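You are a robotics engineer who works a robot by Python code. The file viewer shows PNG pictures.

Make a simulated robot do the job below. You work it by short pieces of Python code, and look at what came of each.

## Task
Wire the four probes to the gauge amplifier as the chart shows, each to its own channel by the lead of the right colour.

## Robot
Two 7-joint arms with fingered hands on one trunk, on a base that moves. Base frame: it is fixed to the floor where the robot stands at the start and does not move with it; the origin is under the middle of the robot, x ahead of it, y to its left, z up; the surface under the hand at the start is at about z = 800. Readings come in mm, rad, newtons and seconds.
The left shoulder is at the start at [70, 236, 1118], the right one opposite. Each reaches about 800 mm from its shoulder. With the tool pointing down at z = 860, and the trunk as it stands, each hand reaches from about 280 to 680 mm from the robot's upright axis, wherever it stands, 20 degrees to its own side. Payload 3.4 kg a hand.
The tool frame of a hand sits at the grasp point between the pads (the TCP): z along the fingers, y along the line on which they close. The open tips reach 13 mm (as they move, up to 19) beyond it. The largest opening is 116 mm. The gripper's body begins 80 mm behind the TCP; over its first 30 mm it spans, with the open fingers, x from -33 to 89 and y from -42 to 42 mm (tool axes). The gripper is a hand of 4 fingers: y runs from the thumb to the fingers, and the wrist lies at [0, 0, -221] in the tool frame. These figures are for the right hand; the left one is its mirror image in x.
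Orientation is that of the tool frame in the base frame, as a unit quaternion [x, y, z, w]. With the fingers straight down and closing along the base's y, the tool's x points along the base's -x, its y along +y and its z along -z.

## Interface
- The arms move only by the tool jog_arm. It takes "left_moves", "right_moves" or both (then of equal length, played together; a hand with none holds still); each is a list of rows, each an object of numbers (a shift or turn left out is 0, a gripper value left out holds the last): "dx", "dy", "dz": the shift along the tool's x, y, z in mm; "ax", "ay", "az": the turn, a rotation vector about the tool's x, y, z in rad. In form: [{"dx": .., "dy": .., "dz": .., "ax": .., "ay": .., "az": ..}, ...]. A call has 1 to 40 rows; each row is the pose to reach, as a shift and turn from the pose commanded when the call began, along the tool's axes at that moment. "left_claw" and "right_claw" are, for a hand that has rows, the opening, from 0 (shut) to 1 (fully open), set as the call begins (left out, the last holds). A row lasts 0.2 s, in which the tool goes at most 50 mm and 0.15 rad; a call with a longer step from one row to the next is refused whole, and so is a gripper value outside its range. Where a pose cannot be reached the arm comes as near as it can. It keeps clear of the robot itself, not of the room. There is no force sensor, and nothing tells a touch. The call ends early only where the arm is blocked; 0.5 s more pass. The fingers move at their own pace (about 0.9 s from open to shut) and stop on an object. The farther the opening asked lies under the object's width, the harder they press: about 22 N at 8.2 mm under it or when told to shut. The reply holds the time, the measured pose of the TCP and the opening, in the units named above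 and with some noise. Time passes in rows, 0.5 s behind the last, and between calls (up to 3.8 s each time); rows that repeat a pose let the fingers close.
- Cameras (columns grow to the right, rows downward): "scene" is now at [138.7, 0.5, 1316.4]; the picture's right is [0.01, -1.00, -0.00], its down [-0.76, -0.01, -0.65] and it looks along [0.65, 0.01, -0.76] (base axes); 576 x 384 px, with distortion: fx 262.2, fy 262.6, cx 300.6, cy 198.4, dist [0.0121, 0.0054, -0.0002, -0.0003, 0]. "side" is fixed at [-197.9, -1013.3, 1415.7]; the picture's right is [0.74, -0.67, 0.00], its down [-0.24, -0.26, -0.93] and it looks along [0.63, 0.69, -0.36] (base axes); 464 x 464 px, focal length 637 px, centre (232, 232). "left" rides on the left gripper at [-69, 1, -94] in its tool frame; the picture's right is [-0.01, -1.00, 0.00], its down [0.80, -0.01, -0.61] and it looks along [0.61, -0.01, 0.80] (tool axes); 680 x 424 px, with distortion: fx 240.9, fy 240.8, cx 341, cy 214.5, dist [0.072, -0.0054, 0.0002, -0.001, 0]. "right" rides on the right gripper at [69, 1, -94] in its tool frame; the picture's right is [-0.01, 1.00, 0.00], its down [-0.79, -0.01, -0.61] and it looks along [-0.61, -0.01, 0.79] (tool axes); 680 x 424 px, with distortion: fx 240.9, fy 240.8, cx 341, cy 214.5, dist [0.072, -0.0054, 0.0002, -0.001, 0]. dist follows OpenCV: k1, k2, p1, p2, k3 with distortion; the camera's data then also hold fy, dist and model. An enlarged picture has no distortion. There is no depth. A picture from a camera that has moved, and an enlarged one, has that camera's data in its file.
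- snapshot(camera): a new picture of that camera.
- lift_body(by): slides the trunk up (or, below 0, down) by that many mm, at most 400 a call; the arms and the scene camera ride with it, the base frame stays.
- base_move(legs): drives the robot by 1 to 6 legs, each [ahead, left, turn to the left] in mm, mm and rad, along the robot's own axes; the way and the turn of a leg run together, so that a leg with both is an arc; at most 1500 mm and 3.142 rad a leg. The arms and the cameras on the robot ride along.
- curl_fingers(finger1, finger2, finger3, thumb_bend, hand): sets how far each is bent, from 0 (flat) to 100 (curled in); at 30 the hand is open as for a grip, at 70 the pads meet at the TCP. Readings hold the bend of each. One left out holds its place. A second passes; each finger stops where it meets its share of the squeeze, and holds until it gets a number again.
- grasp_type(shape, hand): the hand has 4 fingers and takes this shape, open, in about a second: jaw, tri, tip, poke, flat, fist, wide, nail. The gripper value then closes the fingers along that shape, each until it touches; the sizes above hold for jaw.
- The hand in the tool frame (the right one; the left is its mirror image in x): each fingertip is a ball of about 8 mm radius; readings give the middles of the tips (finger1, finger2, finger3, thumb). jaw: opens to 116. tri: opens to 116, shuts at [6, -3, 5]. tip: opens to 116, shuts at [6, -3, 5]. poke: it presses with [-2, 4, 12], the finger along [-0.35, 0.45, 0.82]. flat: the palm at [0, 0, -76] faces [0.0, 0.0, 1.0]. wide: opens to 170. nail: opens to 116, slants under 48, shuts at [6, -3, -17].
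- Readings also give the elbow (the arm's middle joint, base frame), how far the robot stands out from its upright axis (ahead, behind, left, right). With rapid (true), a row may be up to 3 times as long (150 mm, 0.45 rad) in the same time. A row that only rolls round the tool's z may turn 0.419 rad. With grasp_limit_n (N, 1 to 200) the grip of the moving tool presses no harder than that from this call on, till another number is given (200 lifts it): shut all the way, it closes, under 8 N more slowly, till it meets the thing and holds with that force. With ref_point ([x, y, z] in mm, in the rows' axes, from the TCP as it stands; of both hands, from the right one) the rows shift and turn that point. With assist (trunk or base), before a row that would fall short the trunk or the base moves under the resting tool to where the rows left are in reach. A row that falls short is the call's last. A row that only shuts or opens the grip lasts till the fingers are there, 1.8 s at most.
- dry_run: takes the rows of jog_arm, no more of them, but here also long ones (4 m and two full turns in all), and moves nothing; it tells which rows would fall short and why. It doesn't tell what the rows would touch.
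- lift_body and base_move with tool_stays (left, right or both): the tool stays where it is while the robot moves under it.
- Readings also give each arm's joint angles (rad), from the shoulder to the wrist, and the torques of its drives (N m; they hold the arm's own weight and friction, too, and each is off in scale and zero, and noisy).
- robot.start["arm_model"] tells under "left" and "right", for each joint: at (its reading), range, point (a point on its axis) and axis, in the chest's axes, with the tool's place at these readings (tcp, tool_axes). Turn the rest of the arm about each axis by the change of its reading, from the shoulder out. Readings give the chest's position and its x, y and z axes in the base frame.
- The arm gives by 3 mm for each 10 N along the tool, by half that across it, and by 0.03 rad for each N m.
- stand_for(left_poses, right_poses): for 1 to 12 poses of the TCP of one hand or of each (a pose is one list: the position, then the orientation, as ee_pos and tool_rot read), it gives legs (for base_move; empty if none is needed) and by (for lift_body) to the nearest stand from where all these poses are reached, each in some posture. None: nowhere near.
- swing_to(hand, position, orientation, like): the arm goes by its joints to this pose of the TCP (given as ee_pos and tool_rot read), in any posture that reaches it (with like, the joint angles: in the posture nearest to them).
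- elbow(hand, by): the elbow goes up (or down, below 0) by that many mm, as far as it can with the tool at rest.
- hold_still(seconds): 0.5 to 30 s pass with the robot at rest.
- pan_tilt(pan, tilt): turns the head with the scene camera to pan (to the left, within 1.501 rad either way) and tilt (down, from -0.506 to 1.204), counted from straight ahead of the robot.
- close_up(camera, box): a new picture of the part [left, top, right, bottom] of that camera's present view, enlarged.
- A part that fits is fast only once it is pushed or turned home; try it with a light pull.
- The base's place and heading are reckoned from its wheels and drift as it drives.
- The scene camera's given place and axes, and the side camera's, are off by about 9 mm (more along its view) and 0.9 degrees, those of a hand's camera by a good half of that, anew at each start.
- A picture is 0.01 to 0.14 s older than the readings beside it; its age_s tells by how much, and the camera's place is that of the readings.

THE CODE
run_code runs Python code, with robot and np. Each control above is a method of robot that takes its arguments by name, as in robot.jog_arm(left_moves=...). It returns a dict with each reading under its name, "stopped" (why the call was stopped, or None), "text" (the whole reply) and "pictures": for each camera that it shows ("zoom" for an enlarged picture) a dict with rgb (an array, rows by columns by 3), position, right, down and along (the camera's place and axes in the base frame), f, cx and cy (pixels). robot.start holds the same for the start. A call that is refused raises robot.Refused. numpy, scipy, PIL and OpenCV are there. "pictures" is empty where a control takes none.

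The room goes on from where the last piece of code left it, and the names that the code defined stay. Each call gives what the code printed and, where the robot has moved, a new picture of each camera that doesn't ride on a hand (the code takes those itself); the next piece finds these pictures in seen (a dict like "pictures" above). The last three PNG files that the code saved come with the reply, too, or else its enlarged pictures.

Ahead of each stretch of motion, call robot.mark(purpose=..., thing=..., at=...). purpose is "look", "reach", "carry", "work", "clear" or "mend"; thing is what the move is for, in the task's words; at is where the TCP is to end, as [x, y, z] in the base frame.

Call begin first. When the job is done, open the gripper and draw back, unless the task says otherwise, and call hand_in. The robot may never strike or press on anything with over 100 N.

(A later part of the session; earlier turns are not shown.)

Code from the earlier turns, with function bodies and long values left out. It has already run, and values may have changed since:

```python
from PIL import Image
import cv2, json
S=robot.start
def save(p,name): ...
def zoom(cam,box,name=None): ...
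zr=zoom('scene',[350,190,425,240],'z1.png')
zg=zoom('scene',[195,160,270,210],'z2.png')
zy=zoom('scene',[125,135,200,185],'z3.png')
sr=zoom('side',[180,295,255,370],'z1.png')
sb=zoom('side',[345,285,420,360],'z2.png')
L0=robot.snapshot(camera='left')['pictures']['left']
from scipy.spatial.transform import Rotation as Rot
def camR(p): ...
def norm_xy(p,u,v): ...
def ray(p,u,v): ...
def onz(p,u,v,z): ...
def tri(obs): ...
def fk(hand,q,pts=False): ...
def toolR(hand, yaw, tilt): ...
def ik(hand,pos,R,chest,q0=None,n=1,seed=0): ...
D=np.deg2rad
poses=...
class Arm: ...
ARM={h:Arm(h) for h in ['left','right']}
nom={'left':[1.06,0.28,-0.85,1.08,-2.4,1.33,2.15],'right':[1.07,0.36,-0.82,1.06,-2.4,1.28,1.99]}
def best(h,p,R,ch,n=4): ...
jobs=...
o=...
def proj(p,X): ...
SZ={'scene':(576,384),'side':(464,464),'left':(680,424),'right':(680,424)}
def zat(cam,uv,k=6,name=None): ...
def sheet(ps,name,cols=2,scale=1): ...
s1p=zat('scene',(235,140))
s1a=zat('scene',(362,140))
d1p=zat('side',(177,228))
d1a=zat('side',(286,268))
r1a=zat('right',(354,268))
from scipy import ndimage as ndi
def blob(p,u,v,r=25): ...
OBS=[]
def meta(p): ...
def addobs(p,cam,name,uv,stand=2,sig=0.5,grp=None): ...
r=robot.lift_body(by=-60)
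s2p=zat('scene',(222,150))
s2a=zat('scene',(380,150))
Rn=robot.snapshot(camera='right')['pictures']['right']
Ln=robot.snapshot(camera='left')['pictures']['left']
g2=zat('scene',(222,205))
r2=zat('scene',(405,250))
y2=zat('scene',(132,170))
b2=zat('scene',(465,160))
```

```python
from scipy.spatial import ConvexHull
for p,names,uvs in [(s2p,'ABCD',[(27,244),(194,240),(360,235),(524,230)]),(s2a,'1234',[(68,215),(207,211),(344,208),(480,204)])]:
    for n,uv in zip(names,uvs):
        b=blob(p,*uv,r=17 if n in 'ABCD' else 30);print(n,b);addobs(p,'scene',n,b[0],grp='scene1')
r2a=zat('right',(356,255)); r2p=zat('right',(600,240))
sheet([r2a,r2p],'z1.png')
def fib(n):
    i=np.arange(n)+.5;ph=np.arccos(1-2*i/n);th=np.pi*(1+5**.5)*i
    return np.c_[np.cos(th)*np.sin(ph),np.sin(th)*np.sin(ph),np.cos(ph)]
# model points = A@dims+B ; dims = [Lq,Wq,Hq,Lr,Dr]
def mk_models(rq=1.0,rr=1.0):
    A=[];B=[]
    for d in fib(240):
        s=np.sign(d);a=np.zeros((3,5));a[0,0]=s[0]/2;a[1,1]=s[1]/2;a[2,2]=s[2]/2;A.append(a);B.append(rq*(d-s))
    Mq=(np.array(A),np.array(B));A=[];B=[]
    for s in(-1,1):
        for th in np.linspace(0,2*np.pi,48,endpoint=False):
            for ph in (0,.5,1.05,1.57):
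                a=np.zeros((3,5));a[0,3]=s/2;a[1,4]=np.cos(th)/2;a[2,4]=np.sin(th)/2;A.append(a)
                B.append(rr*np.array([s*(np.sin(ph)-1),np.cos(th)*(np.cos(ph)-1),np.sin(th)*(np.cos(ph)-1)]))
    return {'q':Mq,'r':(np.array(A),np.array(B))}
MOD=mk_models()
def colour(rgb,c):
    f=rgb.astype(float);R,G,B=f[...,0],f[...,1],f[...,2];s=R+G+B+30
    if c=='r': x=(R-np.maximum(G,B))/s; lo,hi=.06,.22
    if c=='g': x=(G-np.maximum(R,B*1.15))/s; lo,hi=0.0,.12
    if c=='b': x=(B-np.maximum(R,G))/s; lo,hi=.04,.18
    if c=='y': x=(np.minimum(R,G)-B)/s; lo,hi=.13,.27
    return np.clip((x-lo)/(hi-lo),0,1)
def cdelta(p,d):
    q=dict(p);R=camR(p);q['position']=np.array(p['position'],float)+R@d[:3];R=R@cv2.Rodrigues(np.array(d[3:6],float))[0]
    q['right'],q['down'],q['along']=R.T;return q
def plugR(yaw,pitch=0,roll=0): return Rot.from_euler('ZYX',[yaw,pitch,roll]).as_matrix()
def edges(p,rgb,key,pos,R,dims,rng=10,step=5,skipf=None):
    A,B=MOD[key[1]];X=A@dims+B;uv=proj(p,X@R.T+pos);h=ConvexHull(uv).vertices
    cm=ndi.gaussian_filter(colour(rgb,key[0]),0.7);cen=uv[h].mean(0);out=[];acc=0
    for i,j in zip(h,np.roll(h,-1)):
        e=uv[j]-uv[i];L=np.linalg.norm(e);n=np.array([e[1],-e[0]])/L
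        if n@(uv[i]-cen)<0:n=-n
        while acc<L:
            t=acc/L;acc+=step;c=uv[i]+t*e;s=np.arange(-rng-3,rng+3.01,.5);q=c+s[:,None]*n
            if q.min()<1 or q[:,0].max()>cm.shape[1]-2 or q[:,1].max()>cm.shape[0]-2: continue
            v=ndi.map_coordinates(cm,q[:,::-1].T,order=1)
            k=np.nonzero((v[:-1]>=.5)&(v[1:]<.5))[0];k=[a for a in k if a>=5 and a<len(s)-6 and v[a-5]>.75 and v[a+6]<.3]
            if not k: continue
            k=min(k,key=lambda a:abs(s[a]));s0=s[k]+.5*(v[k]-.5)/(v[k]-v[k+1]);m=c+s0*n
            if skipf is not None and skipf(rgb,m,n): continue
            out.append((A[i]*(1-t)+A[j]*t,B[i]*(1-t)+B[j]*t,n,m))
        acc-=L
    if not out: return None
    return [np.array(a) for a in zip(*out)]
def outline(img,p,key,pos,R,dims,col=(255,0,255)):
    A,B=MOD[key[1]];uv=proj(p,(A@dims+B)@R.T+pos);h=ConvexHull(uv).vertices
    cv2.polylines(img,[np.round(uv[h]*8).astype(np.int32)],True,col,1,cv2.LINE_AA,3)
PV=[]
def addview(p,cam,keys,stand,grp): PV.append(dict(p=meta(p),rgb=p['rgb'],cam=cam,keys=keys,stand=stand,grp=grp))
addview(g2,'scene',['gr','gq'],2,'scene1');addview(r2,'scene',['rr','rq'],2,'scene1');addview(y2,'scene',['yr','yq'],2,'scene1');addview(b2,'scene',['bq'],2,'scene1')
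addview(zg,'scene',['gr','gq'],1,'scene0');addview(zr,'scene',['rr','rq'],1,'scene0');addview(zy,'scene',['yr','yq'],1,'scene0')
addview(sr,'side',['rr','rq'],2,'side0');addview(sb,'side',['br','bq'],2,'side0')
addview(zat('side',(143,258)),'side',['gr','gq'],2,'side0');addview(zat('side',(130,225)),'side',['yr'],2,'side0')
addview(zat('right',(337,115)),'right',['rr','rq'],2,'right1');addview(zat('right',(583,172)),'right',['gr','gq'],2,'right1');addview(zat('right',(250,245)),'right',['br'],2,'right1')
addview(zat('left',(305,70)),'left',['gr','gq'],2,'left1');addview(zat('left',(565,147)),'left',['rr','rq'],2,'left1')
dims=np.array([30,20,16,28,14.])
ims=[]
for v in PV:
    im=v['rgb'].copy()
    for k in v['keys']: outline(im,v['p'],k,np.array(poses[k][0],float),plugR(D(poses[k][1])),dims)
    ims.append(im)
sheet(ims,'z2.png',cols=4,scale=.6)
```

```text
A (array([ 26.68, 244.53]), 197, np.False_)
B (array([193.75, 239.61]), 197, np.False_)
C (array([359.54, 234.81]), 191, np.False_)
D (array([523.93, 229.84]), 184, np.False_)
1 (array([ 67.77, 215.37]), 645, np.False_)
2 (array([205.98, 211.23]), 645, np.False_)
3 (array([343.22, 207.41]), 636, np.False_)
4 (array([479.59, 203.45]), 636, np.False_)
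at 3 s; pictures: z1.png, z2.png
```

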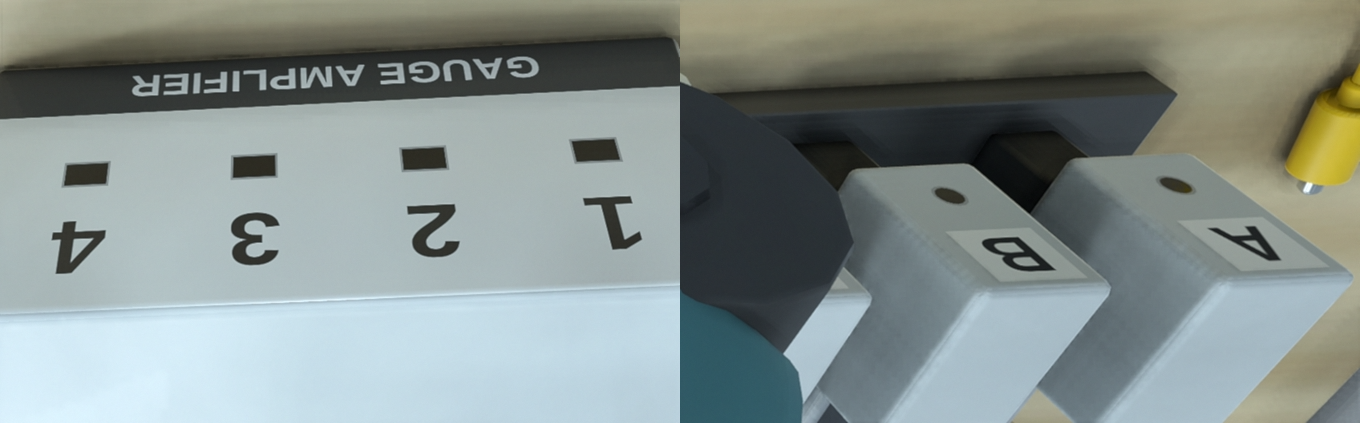

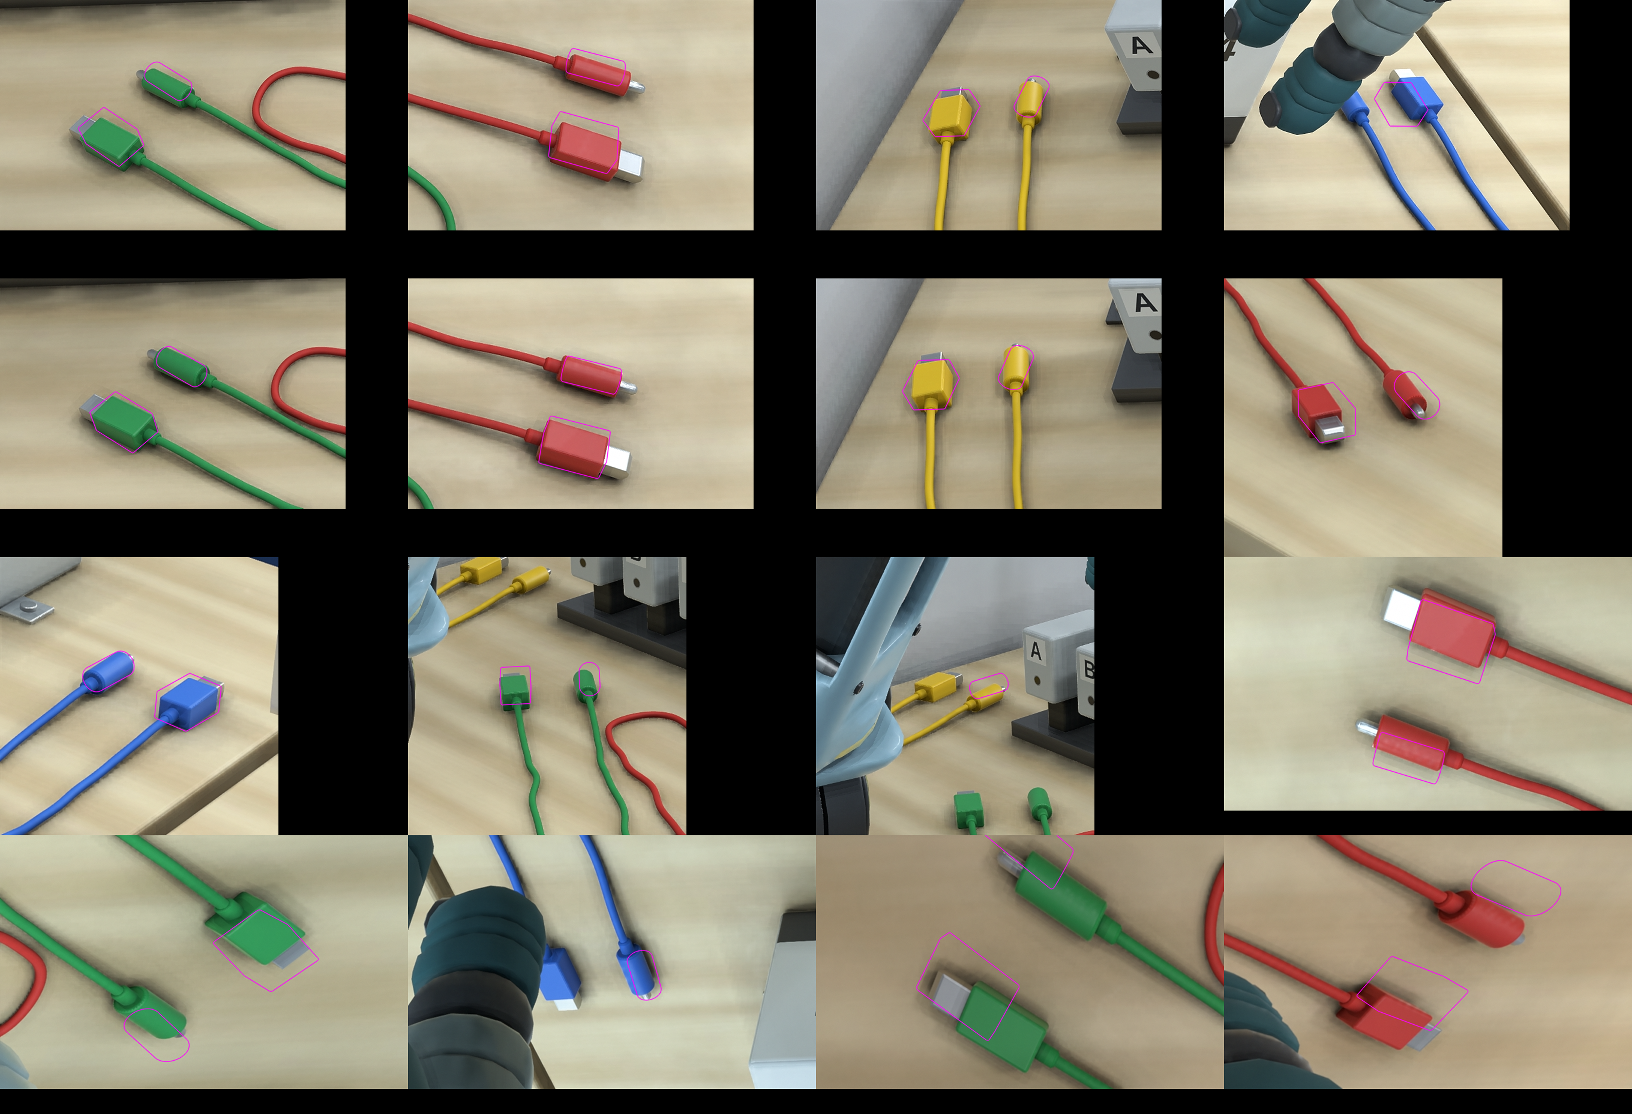

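```python
for p,names,uvs in [(r2a,'1234',[(595,150),(423,158),(254,166),(86,174)]),(r2p,'AB',[(496,185),(269,196)])]:
    for n,uv in zip(names,uvs):
        b=blob(p,*uv,r=26 if n in 'ABCD' else 34);print(n,b);addobs(p,'right',n,b[0],grp='right1')
PV[10]['keys']=['yr','yq']
PAR={};PRI={}
def par(n,v,s=None):
    if n not in PAR:
        PAR[n]=np.array(v,float)
        if s is not None: PRI[n]=(np.array(v,float),np.array(s,float))
for c in['scene','side']: par(c,np.zeros(6),[5,5,9,.009,.009,.009])
for c in['left','right']: par(c,np.zeros(6),[3,3,5,.005,.005,.005])
par('st1',np.zeros(3),[2,2,.003]);par('zt',[800.],[10]);par('dims',[27,18,14,26,12.],[5]*5)
par('probe',[710,190,854,D(2),63.],[30,30,30,.1,5]);par('amp',[720,-171,859,D(2),53.],[30,30,30,.1,5])
for k,y in zip(['yr','yq','gr','gq','rr','rq','br','bq'],[15,15,55,55,-108,-108,-5,-5]): par('P'+k,[poses[k][0][0],poses[k][0][1],D(y)],[50,50,1])
def sock(n,P=None):
    P=P or PAR
    b=P['probe'] if n in 'ABCD' else P['amp']; i='ABCD'.find(n) if n in 'ABCD' else int(n)-1
    return b[:3]+(1.5-i)*b[4]*np.array([-np.sin(b[3]),np.cos(b[3]),0])
def plugpose(k,P=None):
    P=P or PAR;a=P['P'+k];return np.array([a[0],a[1],P['zt'][0]+(P['dims'][2] if k[1]=='q' else P['dims'][4])/2]),plugR(a[2])
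def corr(p,cam,stand=2,grp=None,P=None):
    P=P or PAR;d=P[cam].copy()
    if grp and 'n'+grp in P: d=d+P['n'+grp]
    q=cdelta(p,d)
    if stand==1 and cam!='side':
        s=P['st1'];Rz=plugR(s[2]);q['position']=Rz@q['position']+[s[0],s[1],0]
        for k in('right','down','along'):q[k]=Rz@q[k]
    return q
def regnoise():
    for o in OBS+PV:
        if o['grp'] and o['cam']!='side': par('n'+o['grp'],np.zeros(6),[.4,.4,.4,.0015,.0015,.0015] if o['cam']!='scene' else [.3,.3,.3,.0006,.0006,.0006])
EXTRA=[]
def blocks():
    B=[]
    for o in OBS:
        def f(P,o=o): return (proj(corr(o['p'],o['cam'],o['stand'],o['grp'],P),sock(o['name'],P))-o['uv'])/o['sig']
        B.append((f,[o['cam'],'n%s'%o['grp'],'st1','probe' if o['name'] in 'ABCD' else 'amp']))
    for v in PV:
        for k in v['keys']:
            if v.get('E',{}).get(k) is not None:
                def f(P,v=v,k=k):
                    A,Bm,n,m=v['E'][k];pos,R=plugpose(k,P)
                    return ((np.atleast_2d(proj(corr(v['p'],v['cam'],v['stand'],v['grp'],P),(A@P['dims']+Bm)@R.T+pos))-m)*n).sum(1)/v.get('sig',1.5)
            elif k in v.get('C',{}):
                def f(P,v=v,k=k): return (proj(corr(v['p'],v['cam'],v['stand'],v['grp'],P),plugpose(k,P)[0])-v['C'][k])/3
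            else: continue
            B.append((f,[v['cam'],'n%s'%v['grp'],'st1','zt','dims','P'+k]))
    return B+EXTRA
def solve(it=4,verbose=True):
    global COV,IDX
    regnoise();B=blocks();names=list(PAR);IDX={};n=0
    for k in names: IDX[k]=slice(n,n+len(PAR[k]));n+=len(PAR[k])
    for _ in range(it):
        H=np.zeros((n,n));g=np.zeros(n);tot=0;cnt=0
        for k,(m,s) in PRI.items():
            i=np.arange(n)[IDX[k]];H[i,i]+=1/s**2;g[i]+=(PAR[k]-m)/s**2
        for f,deps in B:
            r=f(PAR);w=1/(1+(r/2)**2) if ROBUST else np.ones(len(r));cols=[];ii=[]
            for k in deps:
                if k not in PAR: continue
                for j in range(len(PAR[k])):
                    o=PAR[k][j];PAR[k][j]=o+1e-5;cols.append((f(PAR)-r)/1e-5);PAR[k][j]=o;ii.append(IDX[k].start+j)
            J=np.array(cols).T;H[np.ix_(ii,ii)]+=J.T@(J*w[:,None]);g[ii]+=J.T@(w*r);tot+=(w*r*r).sum();cnt+=len(r)
        dx=-np.linalg.solve(H,g)
        for k in names: PAR[k]=PAR[k]+dx[IDX[k]]
    COV=np.linalg.inv(H)
    if verbose: print('chi',tot/cnt,cnt)
def show(ks):
    for k in ks: print(k,np.array2string(PAR[k],precision=4),'+-',np.array2string(np.sqrt(np.diag(COV)[IDX[k]]),precision=4))
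def centroid(rgb,c,uv,op=9):
    m=colour(rgb,c)>.5;m=cv2.morphologyEx(m.astype(np.uint8),cv2.MORPH_OPEN,cv2.getStructuringElement(cv2.MORPH_ELLIPSE,(2*op+1,2*op+1)))
    lab,n=ndi.label(m);cs=[np.array(ndi.center_of_mass(lab==i))[::-1] for i in range(1,n+1) if (lab==i).sum()>300]
    return min(cs,key=lambda a:np.linalg.norm(a-uv)) if cs else None
for v in PV:
    v['C']={}
    for k in v['keys']:
        c=centroid(v['rgb'],k[0],proj(v['p'],plugpose(k)[0]),op=9 if v['cam']=='side' else 13)
        if c is not None:v['C'][k]=c
ROBUST=False;solve();show(['scene','side','left','right','st1','zt','probe','amp'])
ROBUST=True
def refit(rngs=(10,6,4)):
    for rg in rngs:
        for v in PV:
            if v.get('frozen'): continue
            q=corr(v['p'],v['cam'],v['stand'],v['grp']);v['E']={k:edges(q,v['rgb'],k,*plugpose(k),PAR['dims'],rng=rg,step=v.get('step',6)) for k in v['keys']}
        solve(3)
refit();show(['scene','side','left','right','st1','zt','dims','probe','amp']+[k for k in PAR if k[0]=='P'])
def overl(vs,name,cols=4,scale=1,half=130):
    ims=[]
    for v in vs:
        q=corr(v['p'],v['cam'],v['stand'],v['grp']);im=v['rgb'].copy()
        for k in v['keys']: outline(im,q,k,*plugpose(k),PAR['dims'])
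        c=np.mean([proj(q,plugpose(k)[0]) for k in v['keys']],0).astype(int)
        ims.append(im[max(0,c[1]-half):c[1]+half,max(0,c[0]-half):c[0]+half])
    sheet(ims,name,cols=cols,scale=scale)
overl(PV,'z1.png',half=160)
```

```text
1 (array([595.17, 149.91]), 909, np.False_)
2 (array([423.46, 158.27]), 889, np.False_)
3 (array([253.47, 166.07]), 868, np.False_)
4 (array([ 85.78, 173.91]), 855, np.False_)
A (array([495.46, 184.85]), 313, np.False_)
B (array([269.46, 195.45]), 312, np.False_)
chi 0.10376342078524681 128
scene [ 0.0162 -0.1251 13.7617 -0.0096  0.0076 -0.0019] +- [2.3233 2.9004 2.9007 0.0036 0.0026 0.0024]
side [  0.6163   5.2162 -10.6546   0.0029  -0.0003  -0.0014] +- [3.6635 3.5361 6.6202 0.0024 0.0027 0.0025]
left [ 0.6765  0.2057 -4.6587  0.0006  0.0052 -0.0042] +- [2.3989 2.5038 2.9536 0.0046 0.004  0.0035]
right [ 2.5935  0.2232 -2.4223  0.0026 -0.0083 -0.0007] +- [2.0743 2.3052 2.6409 0.0037 0.0023 0.0026]
st1 [-0.711  -0.3945 -0.0003] +- [0.8047 0.968  0.0011]
zt [802.1587] +- [3.373]
probe [696.6529 176.9529 856.8703   0.0573  60.3205] +- [2.9577 2.6445 2.9493 0.0034 0.3319]
amp [ 716.8352 -174.5121  856.6934    0.0565   52.3416] +- [2.8717 2.2693 2.9224 0.0033 0.2678]
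chi 0.3758295295707644 1244
chi 0.15307003836426425 1370
chi 0.12159092783068584 1361
scene [ 0.7566 -1.2387 14.7244 -0.0132  0.0079 -0.0024] +- [1.9858 2.1942 2.6409 0.0013 0.0018 0.002 ]
side [  0.1491  -0.1308 -11.8916  -0.0018   0.0003   0.0019] +- [3.2516 2.3265 5.9526 0.0006 0.0024 0.001 ]
left [ 1.047  -0.3222 -1.386   0.0028  0.008  -0.0046] +- [2.2133 2.3922 2.4254 0.0031 0.0023 0.0025]
right [ 2.7409 -0.396  -1.7486  0.0038 -0.0098 -0.0007] +- [1.9565 2.0792 2.4045 0.0018 0.0019 0.0023]
st1 [-0.3583 -0.2281 -0.0004] +- [0.7184 0.6578 0.0008]
zt [800.2342] +- [2.6729]
dims [29.7247 17.7019 13.6091 30.0608 13.8852] +- [0.1542 0.094  0.1003 0.1655 0.0747]
probe [696.2781 175.8994 855.4421   0.0576  60.2351] +- [2.6285 2.3341 2.5656 0.0028 0.2873]
amp [ 716.4472 -175.1818  855.3575    0.0568   52.3194] +- [2.4945 2.1094 2.5574 0.0028 0.2436]
Pyr [706.6727 368.8125   0.3124] +- [2.9676 2.9238 0.0151]
Pyq [699.7651 417.4384   0.3277] +- [2.9471 3.085  0.0082]
Pgr [622.0631 170.9373   1.0497] +- [2.4903 2.2673 0.0042]
Pgq [580.0941 194.7926   1.051 ] +- [2.4556 2.3053 0.0042]
Prr [ 522.6511 -212.5266   -1.9456] +- [2.1919 2.0095 0.0044]
Prq [ 478.0802 -194.7205   -1.946 ] +- [2.1758 1.9647 0.0042]
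Pbr [ 762.9471 -379.5745    0.0763] +- [2.6629 2.5576 0.009 ]
Pbq [ 766.7718 -427.7372    0.0792] +- [2.7001 2.6936 0.0097]
at 3 s; pictures: z1.png
```

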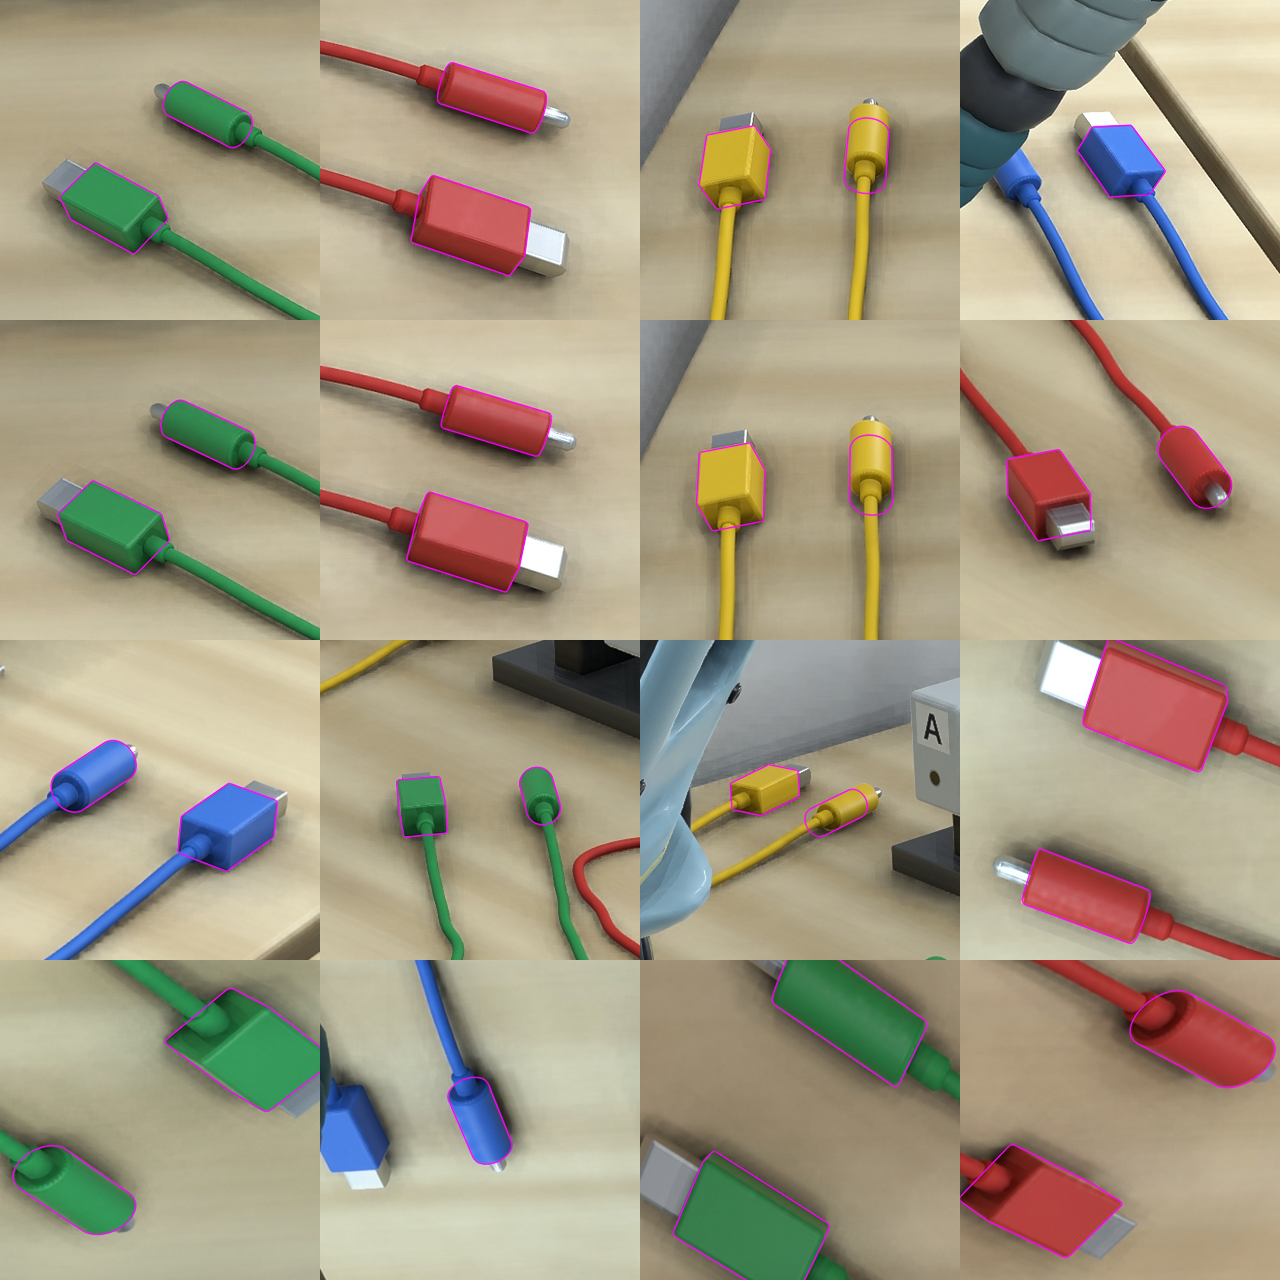

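```python
PAR['Pyr'][:2]+=10*np.array([np.cos(.32),np.sin(.32)])
EXTRA.append((lambda P: np.array([(P['probe'][3]-P['amp'][3])/.001,(P['probe'][2]-P['amp'][2])/.2]),['probe','amp']))
refit((6,4,4));show(['zt','dims','probe','amp','Pyr','Pyq'])
robot.mark(purpose='reach',thing='green lead, round plug',at=[622,171,809])
r=robot.grasp_type(shape='tip',hand='left');print(r['text'])
Ln=robot.snapshot(camera='left')['pictures']['left'];save(Ln,'z1.png')
a=zoom('scene',[70,0,290,146]);save(a,'z2.png')
```

```text
chi 0.14895429824890383 1407
chi 0.1319244545397273 1402
chi 0.12987269500345158 1399
zt [800.294] +- [2.6715]
dims [29.7277 17.7021 13.6032 30.0543 13.8697] +- [0.1542 0.094  0.1003 0.1647 0.0744]
probe [696.245  175.9194 855.4855   0.0573  60.2442] +- [2.6287 2.334  2.561  0.0027 0.2867]
amp [ 716.3926 -175.1721  855.4305    0.0571   52.3162] +- [2.4933 2.1093 2.5563 0.0027 0.2434]
Pyr [714.53   371.479    0.3151] +- [2.9177 2.9298 0.0088]
Pyq [699.7354 417.4717   0.3276] +- [2.946  3.0833 0.0081]
time_s: 4.1
left_ee_pos: [577.7, 142.1, 1080.2]
left_tool_rot: [0.001, 1.0, 0.0, -0.001]
left_gripper_width: 115.8
left_shape: tip
left_bend: [30.0, 30.0, 30.0, 30.0]
left_fingertips: [[-18.7, 66.4, 5.2], [18.8, 66.0, 4.9], [19.0, -66.4, 4.7], [-19.5, -66.2, 5.2]]
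left_joint angles: [1.993, 0.546, -1.384, 1.429, -1.241, 2.011, -0.578]
left_joint torques: [11.82, -1.2, 4.22, -1.33, 0.05, 0.03, -0.09]
left_elbow: [404.1, 353.9, 1166.0]
right_ee_pos: [471.5, -198.5, 1078.6]
right_tool_rot: [0.0, 1.0, 0.001, 0.0]
right_gripper_width: 115.9
right_shape: jaw
right_bend: [30.0, 30.0, 30.0, 30.0]
right_fingertips: [[18.2, 65.9, 4.9], [-18.4, 65.7, 5.4], [-19.3, -65.9, 5.2], [18.6, -66.3, 4.5]]
right_joint angles: [-0.063, 2.555, 0.571, 1.925, -0.522, 1.511, 2.232]
right_joint torques: [5.58, 2.16, 3.18, -4.37, -0.02, 0.05, 0.05]
right_elbow: [219.4, -376.2, 1291.3]
trunk travel left (down, up): [-565.0, 375.0]
robot x, y, heading: [111.6, 3.4, -0.007]
stands out: [563.0, 263.0, 425.0, 450.0]
chest position: [112.5, -0.1, 1058.5]
chest axes: [[1.0, -0.0005, -0.0023], [0.0005, 1.0, 0.0002], [0.0023, -0.0002, 1.0]]
head pan, tilt: [0.009, 0.866]
at 4 s; pictures: scene, side, z1.png, z2.png
```

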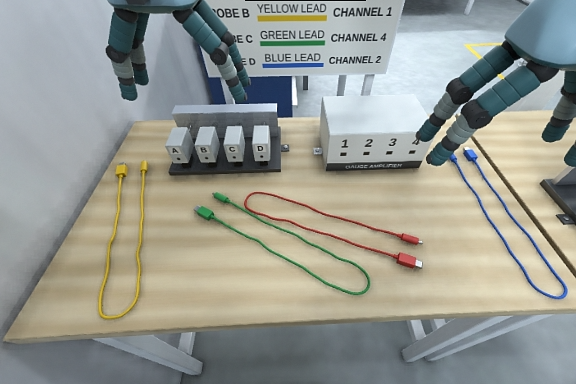

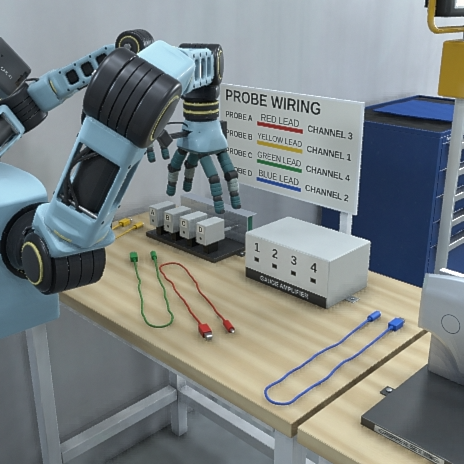

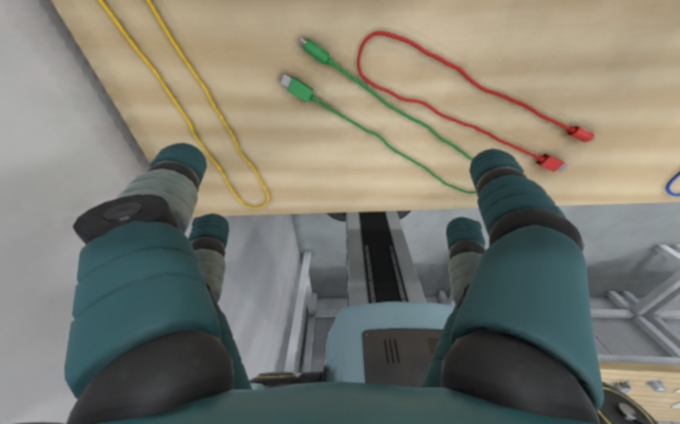

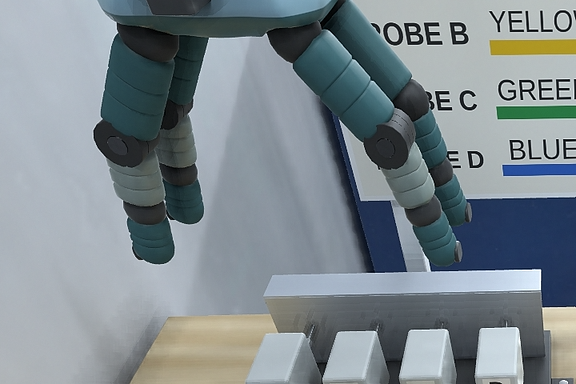

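```python
ST=r
ch=np.array(ST['chest position'])
def family(h,p,R,n=14):
    rs=np.random.RandomState(1);o=[]
    for i in range(n):
        q0=np.array(nom[h])+rs.randn(7)*[.4,.3,.7,.3,.6,.3,1.0]
        q0=np.clip(q0,ARM[h].rg[:,0]+.05,ARM[h].rg[:,1]-.05)
        e,q=ARM[h].ik(np.array(p,float)-ch,R,q0)
        if e<.5:o.append((ARM[h].fk(q)[2][3]+ch,q))
    o.sort(key=lambda a:a[0][2])
    for e,q in o[::2]: print('   ',e.round(0),q)
for nm,p,y in [('gr',[622,171,810],60),('C',[680,146,855],3),('rr',[523,-212,810],-111),('A',[675,266,855],3),('yq',[700,417,810],19),('1',[697,-97,855],3)]:
    print(nm);family('left',p,toolR('left',D(y),D(30)))
# pin and tongue measures
def inplug(v,k,uv,z):
    q=corr(v['p'],v['cam'],v['stand'],v['grp']);pos,R=plugpose(k);return R.T@(onz(q,*uv,pos[2]+z)-pos)
a=PV[11]['rgb'];b=PV[7]['rgb']
sheet([cv2.resize(a[30:150,260:400],None,fx=5,fy=5,interpolation=cv2.INTER_CUBIC),cv2.resize(a[230:350,210:350],None,fx=5,fy=5,interpolation=cv2.INTER_CUBIC)],'z1.png')
sheet([cv2.resize(b[180:300,100:240],None,fx=5,fy=5,interpolation=cv2.INTER_CUBIC),cv2.resize(r2['rgb'][210:330,300:440],None,fx=5,fy=5,interpolation=cv2.INTER_CUBIC)],'z2.png')
```

```text
gr
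C
    [374. 299. 875.] [ 0.72  0.29 -0.53  1.81 -2.81  1.84  2.2 ]
    [382. 329. 898.] [ 0.81  0.41 -0.67  1.81 -2.65  1.79  2.33]
    [385. 339. 908.] [ 0.85  0.46 -0.72  1.81 -2.6   1.76  2.38]
    [389. 353. 924.] [ 0.92  0.52 -0.81  1.81 -2.52  1.72  2.44]
    [391. 359. 932.] [ 0.95  0.54 -0.86  1.81 -2.48  1.7   2.48]
    [397. 380. 971.] [ 1.13  0.64 -1.08  1.81 -2.33  1.59  2.6 ]
    [400. 388. 993.] [ 1.23  0.68 -1.21  1.81 -2.26  1.53  2.65]
rr
    [407. 144. 934.] [ 1.01 -0.25 -1.    1.13 -2.02  1.51  0.76]
    [413. 150. 941.] [ 1.05 -0.23 -1.07  1.13 -1.94  1.47  0.78]
    [415. 152. 944.] [ 1.06 -0.22 -1.09  1.13 -1.92  1.46  0.79]
    [417. 154. 947.] [ 1.08 -0.21 -1.11  1.13 -1.89  1.44  0.79]
    [421. 157. 952.] [ 1.11 -0.2  -1.15  1.13 -1.85  1.41  0.8 ]
    [433. 166. 976.] [ 1.22 -0.16 -1.31  1.13 -1.67  1.3   0.82]
    [436. 168. 984.] [ 1.26 -0.15 -1.36  1.13 -1.61  1.27  0.82]
A
    [337. 364. 872.] [ 0.58  0.51 -0.27  1.89 -2.64  1.79  2.01]
    [335. 408. 910.] [ 0.69  0.72 -0.48  1.89 -2.45  1.67  2.18]
    [335. 410. 913.] [ 0.7   0.74 -0.49  1.89 -2.43  1.66  2.19]
    [335. 426. 934.] [ 0.77  0.83 -0.61  1.89 -2.35  1.6   2.26]
    [335. 438. 954.] [ 0.86  0.9  -0.74  1.89 -2.28  1.53  2.32]
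    [335. 452. 989.] [ 1.05  0.99 -0.99  1.89 -2.18  1.43  2.4 ]
    [ 335.  457. 1007.] [ 1.18  1.03 -1.14  1.89 -2.13  1.37  2.44]
yq
    [314. 402. 886.] [ 0.53  0.67 -0.14  1.6  -2.64  1.56  1.99]
    [307. 435. 917.] [ 0.59  0.85 -0.35  1.6  -2.47  1.46  2.13]
    [306. 444. 930.] [ 0.63  0.91 -0.43  1.6  -2.41  1.43  2.18]
    [305. 453. 944.] [ 0.68  0.97 -0.53  1.6  -2.35  1.39  2.22]
    [304. 460. 959.] [ 0.75  1.02 -0.65  1.6  -2.3   1.34  2.27]
    [305. 472. 993.] [ 0.97  1.12 -0.97  1.6  -2.18  1.24  2.35]
    [ 306.  476. 1008.] [ 1.1   1.15 -1.15  1.6  -2.13  1.19  2.38]
1
    [418. 137. 963.] [ 1.12 -0.29 -0.93  1.04 -2.84  1.64  2.55]
    [419. 139. 965.] [ 1.13 -0.28 -0.94  1.04 -2.82  1.64  2.56]
    [421. 141. 967.] [ 1.14 -0.27 -0.96  1.04 -2.79  1.64  2.57]
    [424. 145. 973.] [ 1.17 -0.25 -1.01  1.04 -2.73  1.62  2.6 ]
    [433. 155. 990.] [ 1.26 -0.21 -1.15  1.04 -2.57  1.58  2.68]
    [ 437.  159. 1000.] [ 1.31 -0.19 -1.23  1.04 -2.48  1.55  2.72]
    [ 441.  163. 1013.] [ 1.37 -0.17 -1.32  1.04 -2.38  1.52  2.76]
at 4 s; pictures: z1.png, z2.png
```

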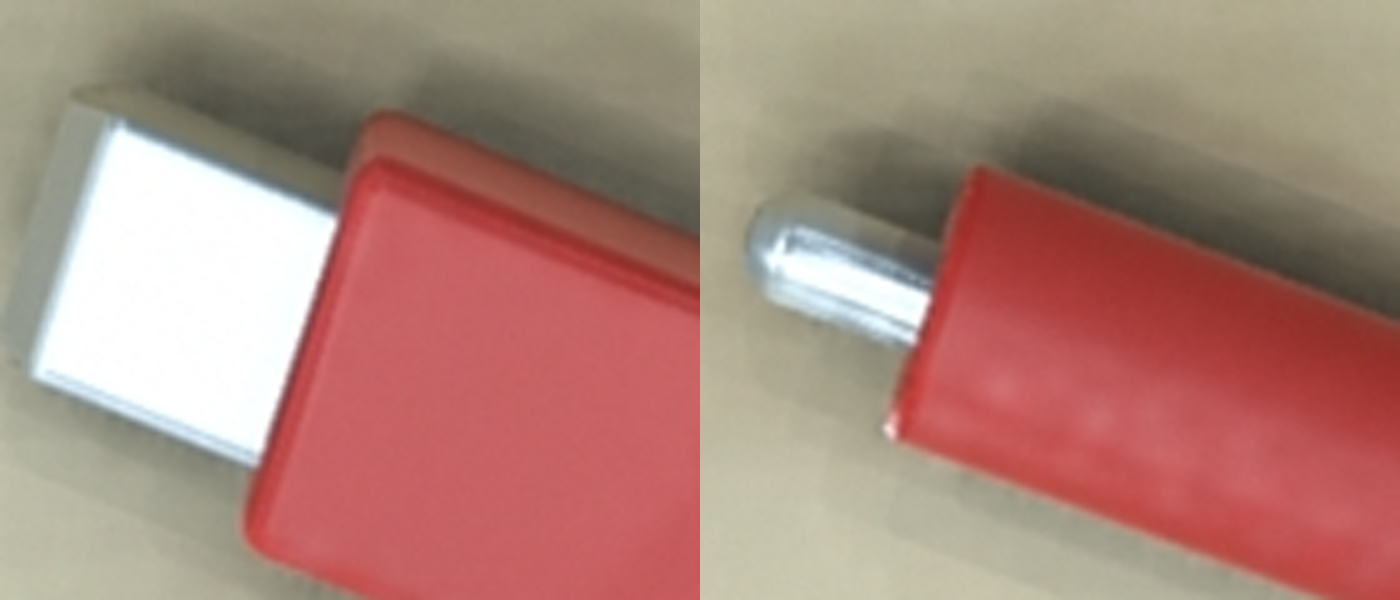

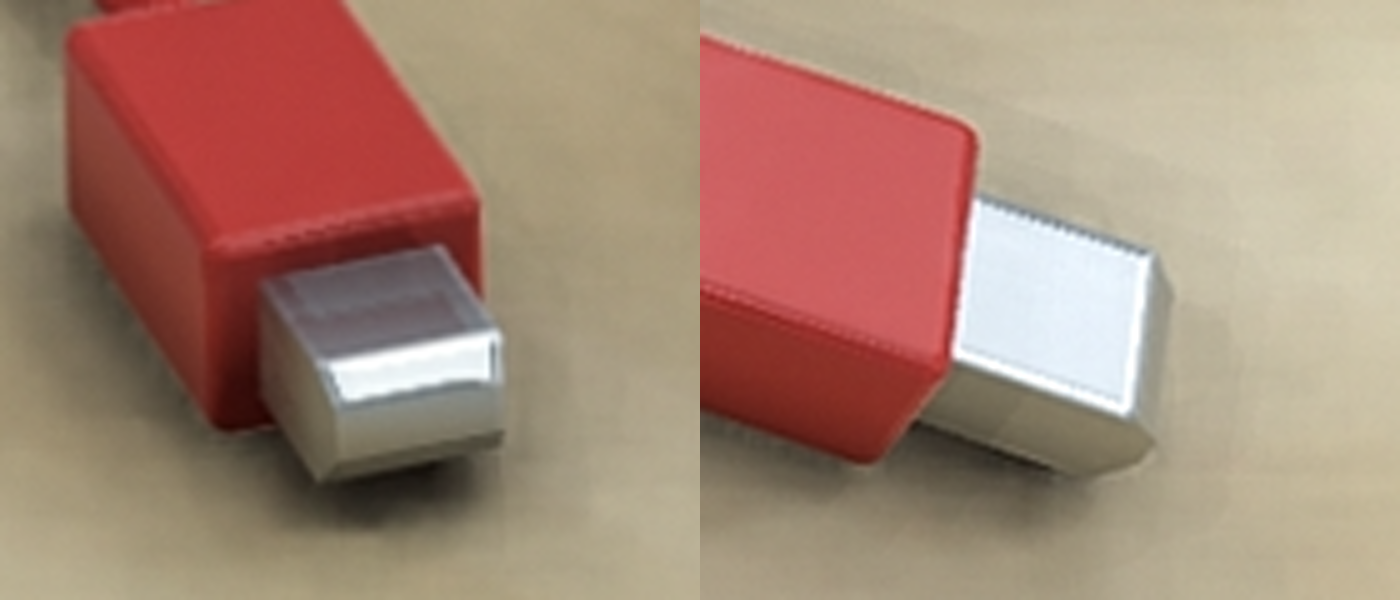

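```python
CMD={h:[np.array(ST[h+'_ee_pos'],float),Rot.from_quat(ST[h+'_tool_rot']).as_matrix()] for h in['left','right']}
CMD['left']=[np.array([577.7,142.2,1080.5]),np.diag([-1.,1,-1])];CMD['right']=[np.array([471.,-198.7,1079.]),np.diag([-1.,1,-1])]
LOG=[]
def rows_of(h,path):
    p0,R0=CMD[h];out=[]
    for p,R in path:
        d=R0.T@(np.array(p)-p0);a=Rot.from_matrix(R0.T@R).as_rotvec()
        out.append(dict(dx=float(d[0]),dy=float(d[1]),dz=float(d[2]),ax=float(a[0]),ay=float(a[1]),az=float(a[2])))
    return out
from scipy.spatial.transform import Slerp
def mkpath(h,wps,v=35.,w=.12,smooth=.3,nmin=1,start=None):
    # flowing path through waypoints (pos,R); v mm and w rad per row at most
    pts=[start or CMD[h]]+[(np.array(p,float),R) for p,R in wps]
    T=[0]
    for a,b in zip(pts[:-1],pts[1:]): T.append(T[-1]+max(np.linalg.norm(b[0]-a[0])/v,np.linalg.norm(Rot.from_matrix(a[1].T@b[1]).as_rotvec())/w,1e-3))
    T=np.array(T);sl=Slerp(T,Rot.from_matrix([a[1] for a in pts]));P=np.array([a[0] for a in pts])
    n=max(nmin,int(np.ceil(T[-1]*(1+smooth*.5)-1e-6)));u=np.arange(1,n+1)/n;u=(1-smooth)*u+smooth*(3*u*u-2*u**3);t=np.clip(u*T[-1],0,T[-1])
    pos=np.c_[[np.interp(t,T,P[:,i]) for i in range(3)]].T
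    return [(pos[i],sl(t[i]).as_matrix()) for i in range(n)]
def run(paths,claw=None,**kw):
    global ST
    n=max(len(p) for p in paths.values());a={}
    for h,p in paths.items(): a[h+'_moves']=rows_of(h,p+[p[-1]]*(n-len(p)))
    for h,c in (claw or {}).items(): a[h+'_claw']=float(c)
    r=robot.jog_arm(**a,**kw);ST=r;LOG.append(r)
    for h,p in paths.items():
        CMD[h]=[np.array(p[-1][0]),p[-1][1]];rep(h)
    if r['stopped']: print('STOPPED',r['stopped'],r['text'][:600])
    return r
def meas(h,r=None):
    r=r or ST;return np.array(r[h+'_ee_pos'],float),Rot.from_quat(r[h+'_tool_rot']).as_matrix()
def rep(h):
    p,R=meas(h);print(h,'t',ST['time_s'],'pos',p,'err',p-CMD[h][0],'rot err mrad',1000*Rot.from_matrix(R@CMD[h][1].T).as_rotvec(),'w',ST[h+'_gripper_width'],'\n  tips',ST[h+'_fingertips'],'bend',ST[h+'_bend'],'\n  q',ST[h+'_joint angles'],'tq',ST[h+'_joint torques'],'chest z',ST['chest position'][2])
def go(h,wps,claw=None,v=35.,w=.12,smooth=.3,nmin=1,hold=0,**kw):
    p=mkpath(h,wps,v,w,smooth,nmin);p=p+[p[-1]]*hold
    return run({h:p},None if claw is None else {h:claw},**kw)
def dry(h,wps,**kw):
    r=robot.dry_run(**{h+'_moves':rows_of(h,wps)},**kw);print(r['text'])
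r=go('left',[([555,135,1040],CMD['left'][1])],claw=.3,nmin=3)
print(r.keys(),r['pictures'].keys())
Ln=robot.snapshot(camera='left')['pictures']['left'];save(Ln,'z1.png')
a=zoom('scene',[70,0,340,180]);save(a,'z2.png')
```

```text
left t 6.1 pos [ 553.   134.5 1040.7] err [-2.  -0.5  0.7] rot err mrad [ 0.  2. -2.] w 34.5 
  tips [[-19.1, 24.8, 5.3], [18.5, 24.3, 5.0], [19.0, -24.9, 4.8], [-18.9, -25.4, 3.8]] bend [59.0, 59.0, 59.0, 58.0] 
  q [2.084, 0.639, -1.583, 1.649, -1.129, 1.822, -0.504] tq [11.48, -1.08, 4.71, -1.51, 0.09, 0.06, -0.11] chest z 1060.3
dict_keys(['stopped', 'text', 'time_s', 'left_ee_pos', 'left_tool_rot', 'left_gripper_width', 'left_shape', 'left_bend', 'left_fingertips', 'left_joint angles', 'left_joint torques', 'left_elbow', 'right_ee_pos', 'right_tool_rot', 'right_gripper_width', 'right_shape', 'right_bend', 'right_fingertips', 'right_joint angles', 'right_joint torques', 'right_elbow', "left joints allow a turn about the tool's z of", 'trunk travel left (down, up)', 'robot x, y, heading', 'stands out', 'chest position', 'chest axes', 'head pan, tilt', 'pictures']) dict_keys([])
at 6 s; pictures: scene, side, z1.png, z2.png
```

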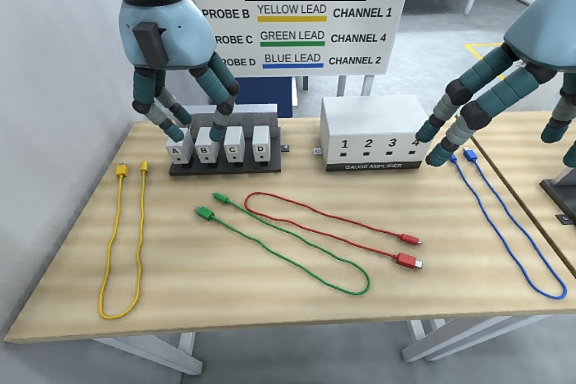

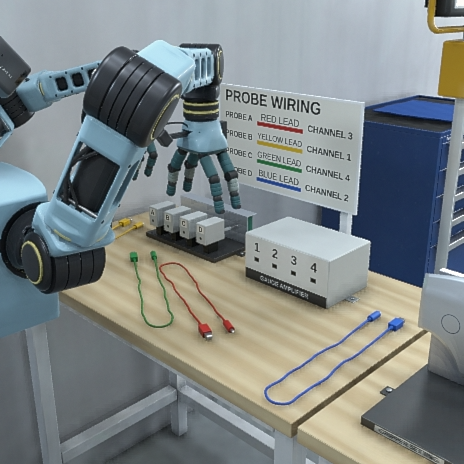

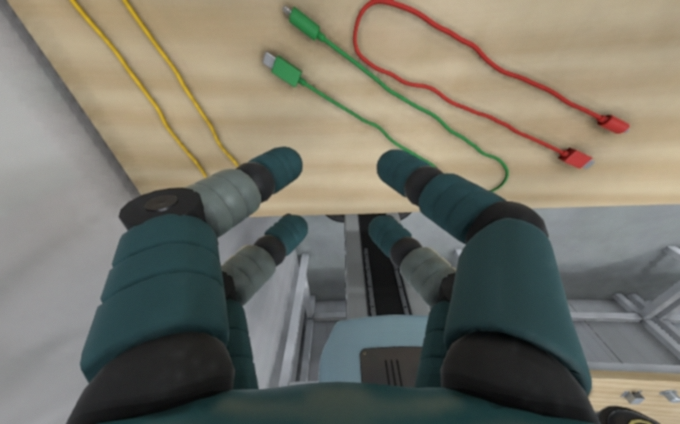

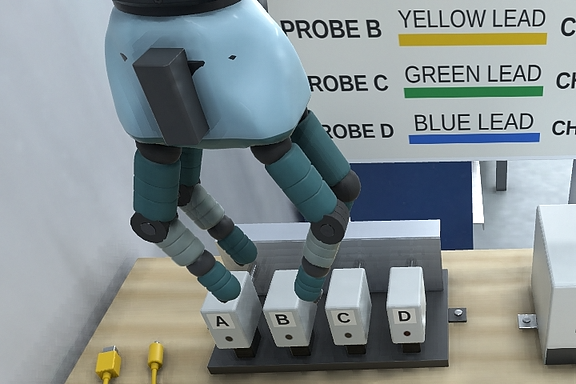

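```python
ST1=ST
BACK=23.   # TCP behind plug centre
def tcp_for(c,yaw): return np.array([c[0]-BACK*np.cos(yaw),c[1]-BACK*np.sin(yaw),c[2]+6])
TP={}
for k in ['yr','yq','gr','gq','rr','rq','br','bq']: TP[k]=(tcp_for(plugpose(k)[0],PAR['P'+k][2]),PAR['P'+k][2])
for n in 'ABCD1234':
    y=PAR['amp'][3];TP[n]=(tcp_for(sock(n)-15*np.array([np.cos(y),np.sin(y),0]),y),y)
def flip(q):
    q=np.array(q,float);q[4]+=np.pi*(1 if q[4]<0 else -1);q[5]*=-1;q[6]+=np.pi*(1 if q[6]<0 else -1);return q
def bestf(h,p,R,ch,fl=True):
    o=[]
    for q0 in [[1.5,.5,-1.5,1.3,-1.6,1.6,2.4],[1.5,.5,-1.5,1.3,-1.6,1.6,.8],[1.5,.5,-1.5,1.3,-1.6,1.6,-2.4]][:3 if fl else 2]:
        e,q=ARM[h].ik(np.array(p,float)-ch,R,flip(q0) if fl else q0,mid=.3,it=40)
        mg=np.minimum(q-ARM[h].rg[:,0],ARM[h].rg[:,1]-q).min();o.append((round(e,0),-mg,q))
    o.sort(key=lambda a:a[:2]);return o[0]
for bx,bz in [(50,0),(80,0),(110,0),(80,50)]:
    chh=ch+[bx,0,bz]
    print(bx,bz,' '.join(f"{k}:{(o:=bestf(h,TP[k][0],toolR(h,TP[k][1],0),chh))[0]:.0f}/{-o[1]:.2f}" for h,k in jobs))
chh=ch+[80,0,0]
for h,k in jobs:
    o=bestf(h,TP[k][0],toolR(h,TP[k][1],0),chh);u=bestf(h,TP[k][0],toolR(h,TP[k][1],0),chh,False);print(h,k,TP[k][0].round(0),o[2],(ARM[h].fk(o[2])[2][3]+chh).round(0),'| unflipped',u[0],u[2])
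q=corr(seen['scene'],'scene')
for uv in [(3,341),(135,122),(300,331),(570,314)]: print(onz(q,*uv,800))
a=zoom('scene',[0,100,300,384]);save(a,'z1.png')
print(ST["left joints allow a turn about the tool's z of"])
```

```text
50 0 yr:0/0.47 yq:0/0.46 gr:0/0.50 rr:0/0.02 A:0/0.41 B:0/0.43 C:0/0.44 1:0/0.16 gq:0/0.05 rq:0/0.12 br:0/0.46 bq:0/0.45 D:0/0.27 2:0/0.44 3:0/0.43 4:0/0.41
80 0 yr:0/0.47 yq:0/0.47 gr:0/0.50 rr:0/0.04 A:0/0.40 B:0/0.43 C:0/0.45 1:0/0.25 gq:0/0.09 rq:2/0.02 br:0/0.46 bq:0/0.46 D:0/0.34 2:0/0.45 3:0/0.43 4:0/0.41
110 0 yr:0/0.47 yq:0/0.47 gr:0/0.39 rr:0/0.04 A:0/0.39 B:0/0.42 C:0/0.45 1:0/0.31 gq:0/0.10 rq:22/0.02 br:0/0.47 bq:0/0.46 D:0/0.39 2:0/0.45 3:0/0.43 4:0/0.40
80 50 yr:0/0.56 yq:0/0.57 gr:0/0.55 rr:0/0.03 A:0/0.48 B:0/0.49 C:0/0.50 1:0/0.25 gq:0/0.08 rq:0/0.05 br:0/0.55 bq:0/0.55 D:0/0.34 2:0/0.50 3:0/0.49 4:0/0.48
left yr [693. 364. 813.] [ 1.46  1.11 -1.51  1.55  1.52 -1.54 -0.81] [ 406.  469. 1045.] | unflipped 0.0 [ 1.51  1.11 -1.57  1.56 -1.59  1.52  2.33]
left yq [678. 410. 813.] [ 1.43  1.21 -1.47  1.55  1.52 -1.54 -0.91] [ 382.  482. 1045.] | unflipped 0.0 [ 1.48  1.21 -1.53  1.55 -1.6   1.53  2.23]
left gr [611. 151. 813.] [ 1.56  0.83 -1.64  2.    1.53 -1.51  0.65] [ 466.  418. 1055.] | unflipped 79.0 [ 0.2   0.23 -0.25  2.19 -2.76  1.99  2.98]
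left rr [ 531. -191.  813.] [ 1.55 -0.36 -1.63  1.22  1.57 -1.52 -1.94] [ 505.  112. 1051.] | unflipped 0.0 [ 1.62 -0.37 -1.69  1.22 -1.48  1.46  1.2 ]
left A [653. 264. 861.] [ 1.65  1.05 -1.59  1.84  1.62 -1.61 -0.72] [ 420.  460. 1071.] | unflipped 0.0 [ 1.71  1.05 -1.66  1.84 -1.5   1.58  2.42]
left B [657. 204. 861.] [ 1.68  0.89 -1.63  1.83  1.64 -1.58 -0.58] [ 453.  431. 1078.] | unflipped 0.0 [ 1.75  0.89 -1.72  1.83 -1.46  1.54  2.56]
left C [660. 144. 861.] [ 1.69  0.71 -1.65  1.77  1.66 -1.56 -0.46] [ 484.  393. 1085.] | unflipped 0.0 [ 1.79  0.7  -1.77  1.77 -1.41  1.49  2.67]
left 1 [674. -99. 861.] [ 1.64 -0.15 -1.59  1.01  1.65 -1.58 -0.36] [ 525.  167. 1077.] | unflipped 0.0 [ 1.75 -0.16 -1.77  1.01 -1.3   1.48  2.77]
right gq [569. 175. 813.] [ 1.54 -0.31 -1.62  1.16  1.56 -1.52 -1.15] [ 511. -124. 1050.] | unflipped 0.0 [ 1.61 -0.32 -1.69  1.16 -1.48  1.46  1.99]
right rq [ 486. -173.  813.] [ 1.51  1.1  -1.62  2.49  1.48 -1.54  1.77] [ 410. -466. 1049.] | unflipped 2.0 [ 1.57  1.09 -1.68  2.49 -1.65  1.51 -1.37]
right br [ 740. -381.  813.] [ 1.48  0.95 -1.51  1.25  1.53 -1.54 -1.35] [ 441. -442. 1044.] | unflipped 0.0 [ 1.54  0.95 -1.61  1.25 -1.57  1.51  1.79]
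right bq [ 744. -430.  813.] [ 1.47  0.96 -1.49  1.1   1.52 -1.55 -1.51] [ 439. -444. 1043.] | unflipped 0.0 [ 1.53  0.96 -1.6   1.1  -1.56  1.51  1.63]
right D [663.  84. 861.] [ 1.65 -0.06 -1.61  1.15  1.67 -1.57 -0.42] [ 530. -191. 1081.] | unflipped 0.0 [ 1.78 -0.08 -1.78  1.15 -1.28  1.45  2.7 ]
right 2 [ 677. -151.  861.] [ 1.68  0.7  -1.64  1.69  1.66 -1.56 -0.64] [ 487. -389. 1083.] | unflipped 0.0 [ 1.77  0.69 -1.75  1.69 -1.42  1.5   2.5 ]
right 3 [ 680. -203.  861.] [ 1.67  0.83 -1.63  1.71  1.64 -1.58 -0.75] [ 464. -419. 1078.] | unflipped 0.0 [ 1.74  0.83 -1.72  1.71 -1.46  1.53  2.39]
right 4 [ 683. -256.  861.] [ 1.65  0.95 -1.61  1.7   1.62 -1.6  -0.88] [ 442. -442. 1073.] | unflipped 0.0 [ 1.72  0.95 -1.69  1.7  -1.48  1.56  2.26]
[349.15 438.85 800.  ]
[905.72 473.16 800.  ]
[360.87  -2.11 800.  ]
[ 392.28 -436.56  800.  ]
[2.443, -3.84]
at 6 s; pictures: z1.png
```

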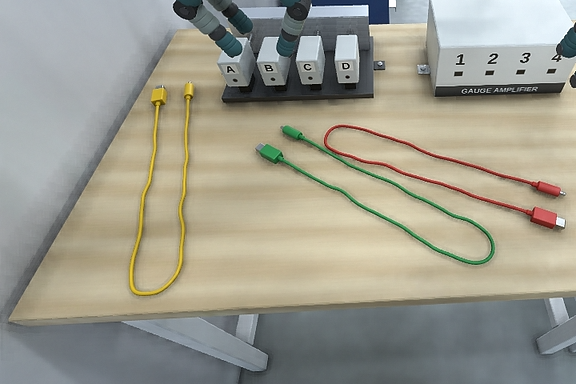

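```python
print(ST['left_elbow'],ST['stands out'])
im=cv2.resize(S['pictures']['scene']['rgb'][240:384,60:300],None,fx=4,fy=4,interpolation=cv2.INTER_CUBIC);save({'rgb':im},'z1.png')
im=cv2.resize(L0['rgb'][100:380,220:480],None,fx=3,fy=3,interpolation=cv2.INTER_CUBIC);save({'rgb':im},'z2.png')
a=zoom('side',[0,180,232,412]);save(a,'z3.png')
```

```text
[386.2, 377.7, 1176.8] [538.0, 263.0, 440.0, 450.0]
at 6 s; pictures: z1.png, z2.png, z3.png
```

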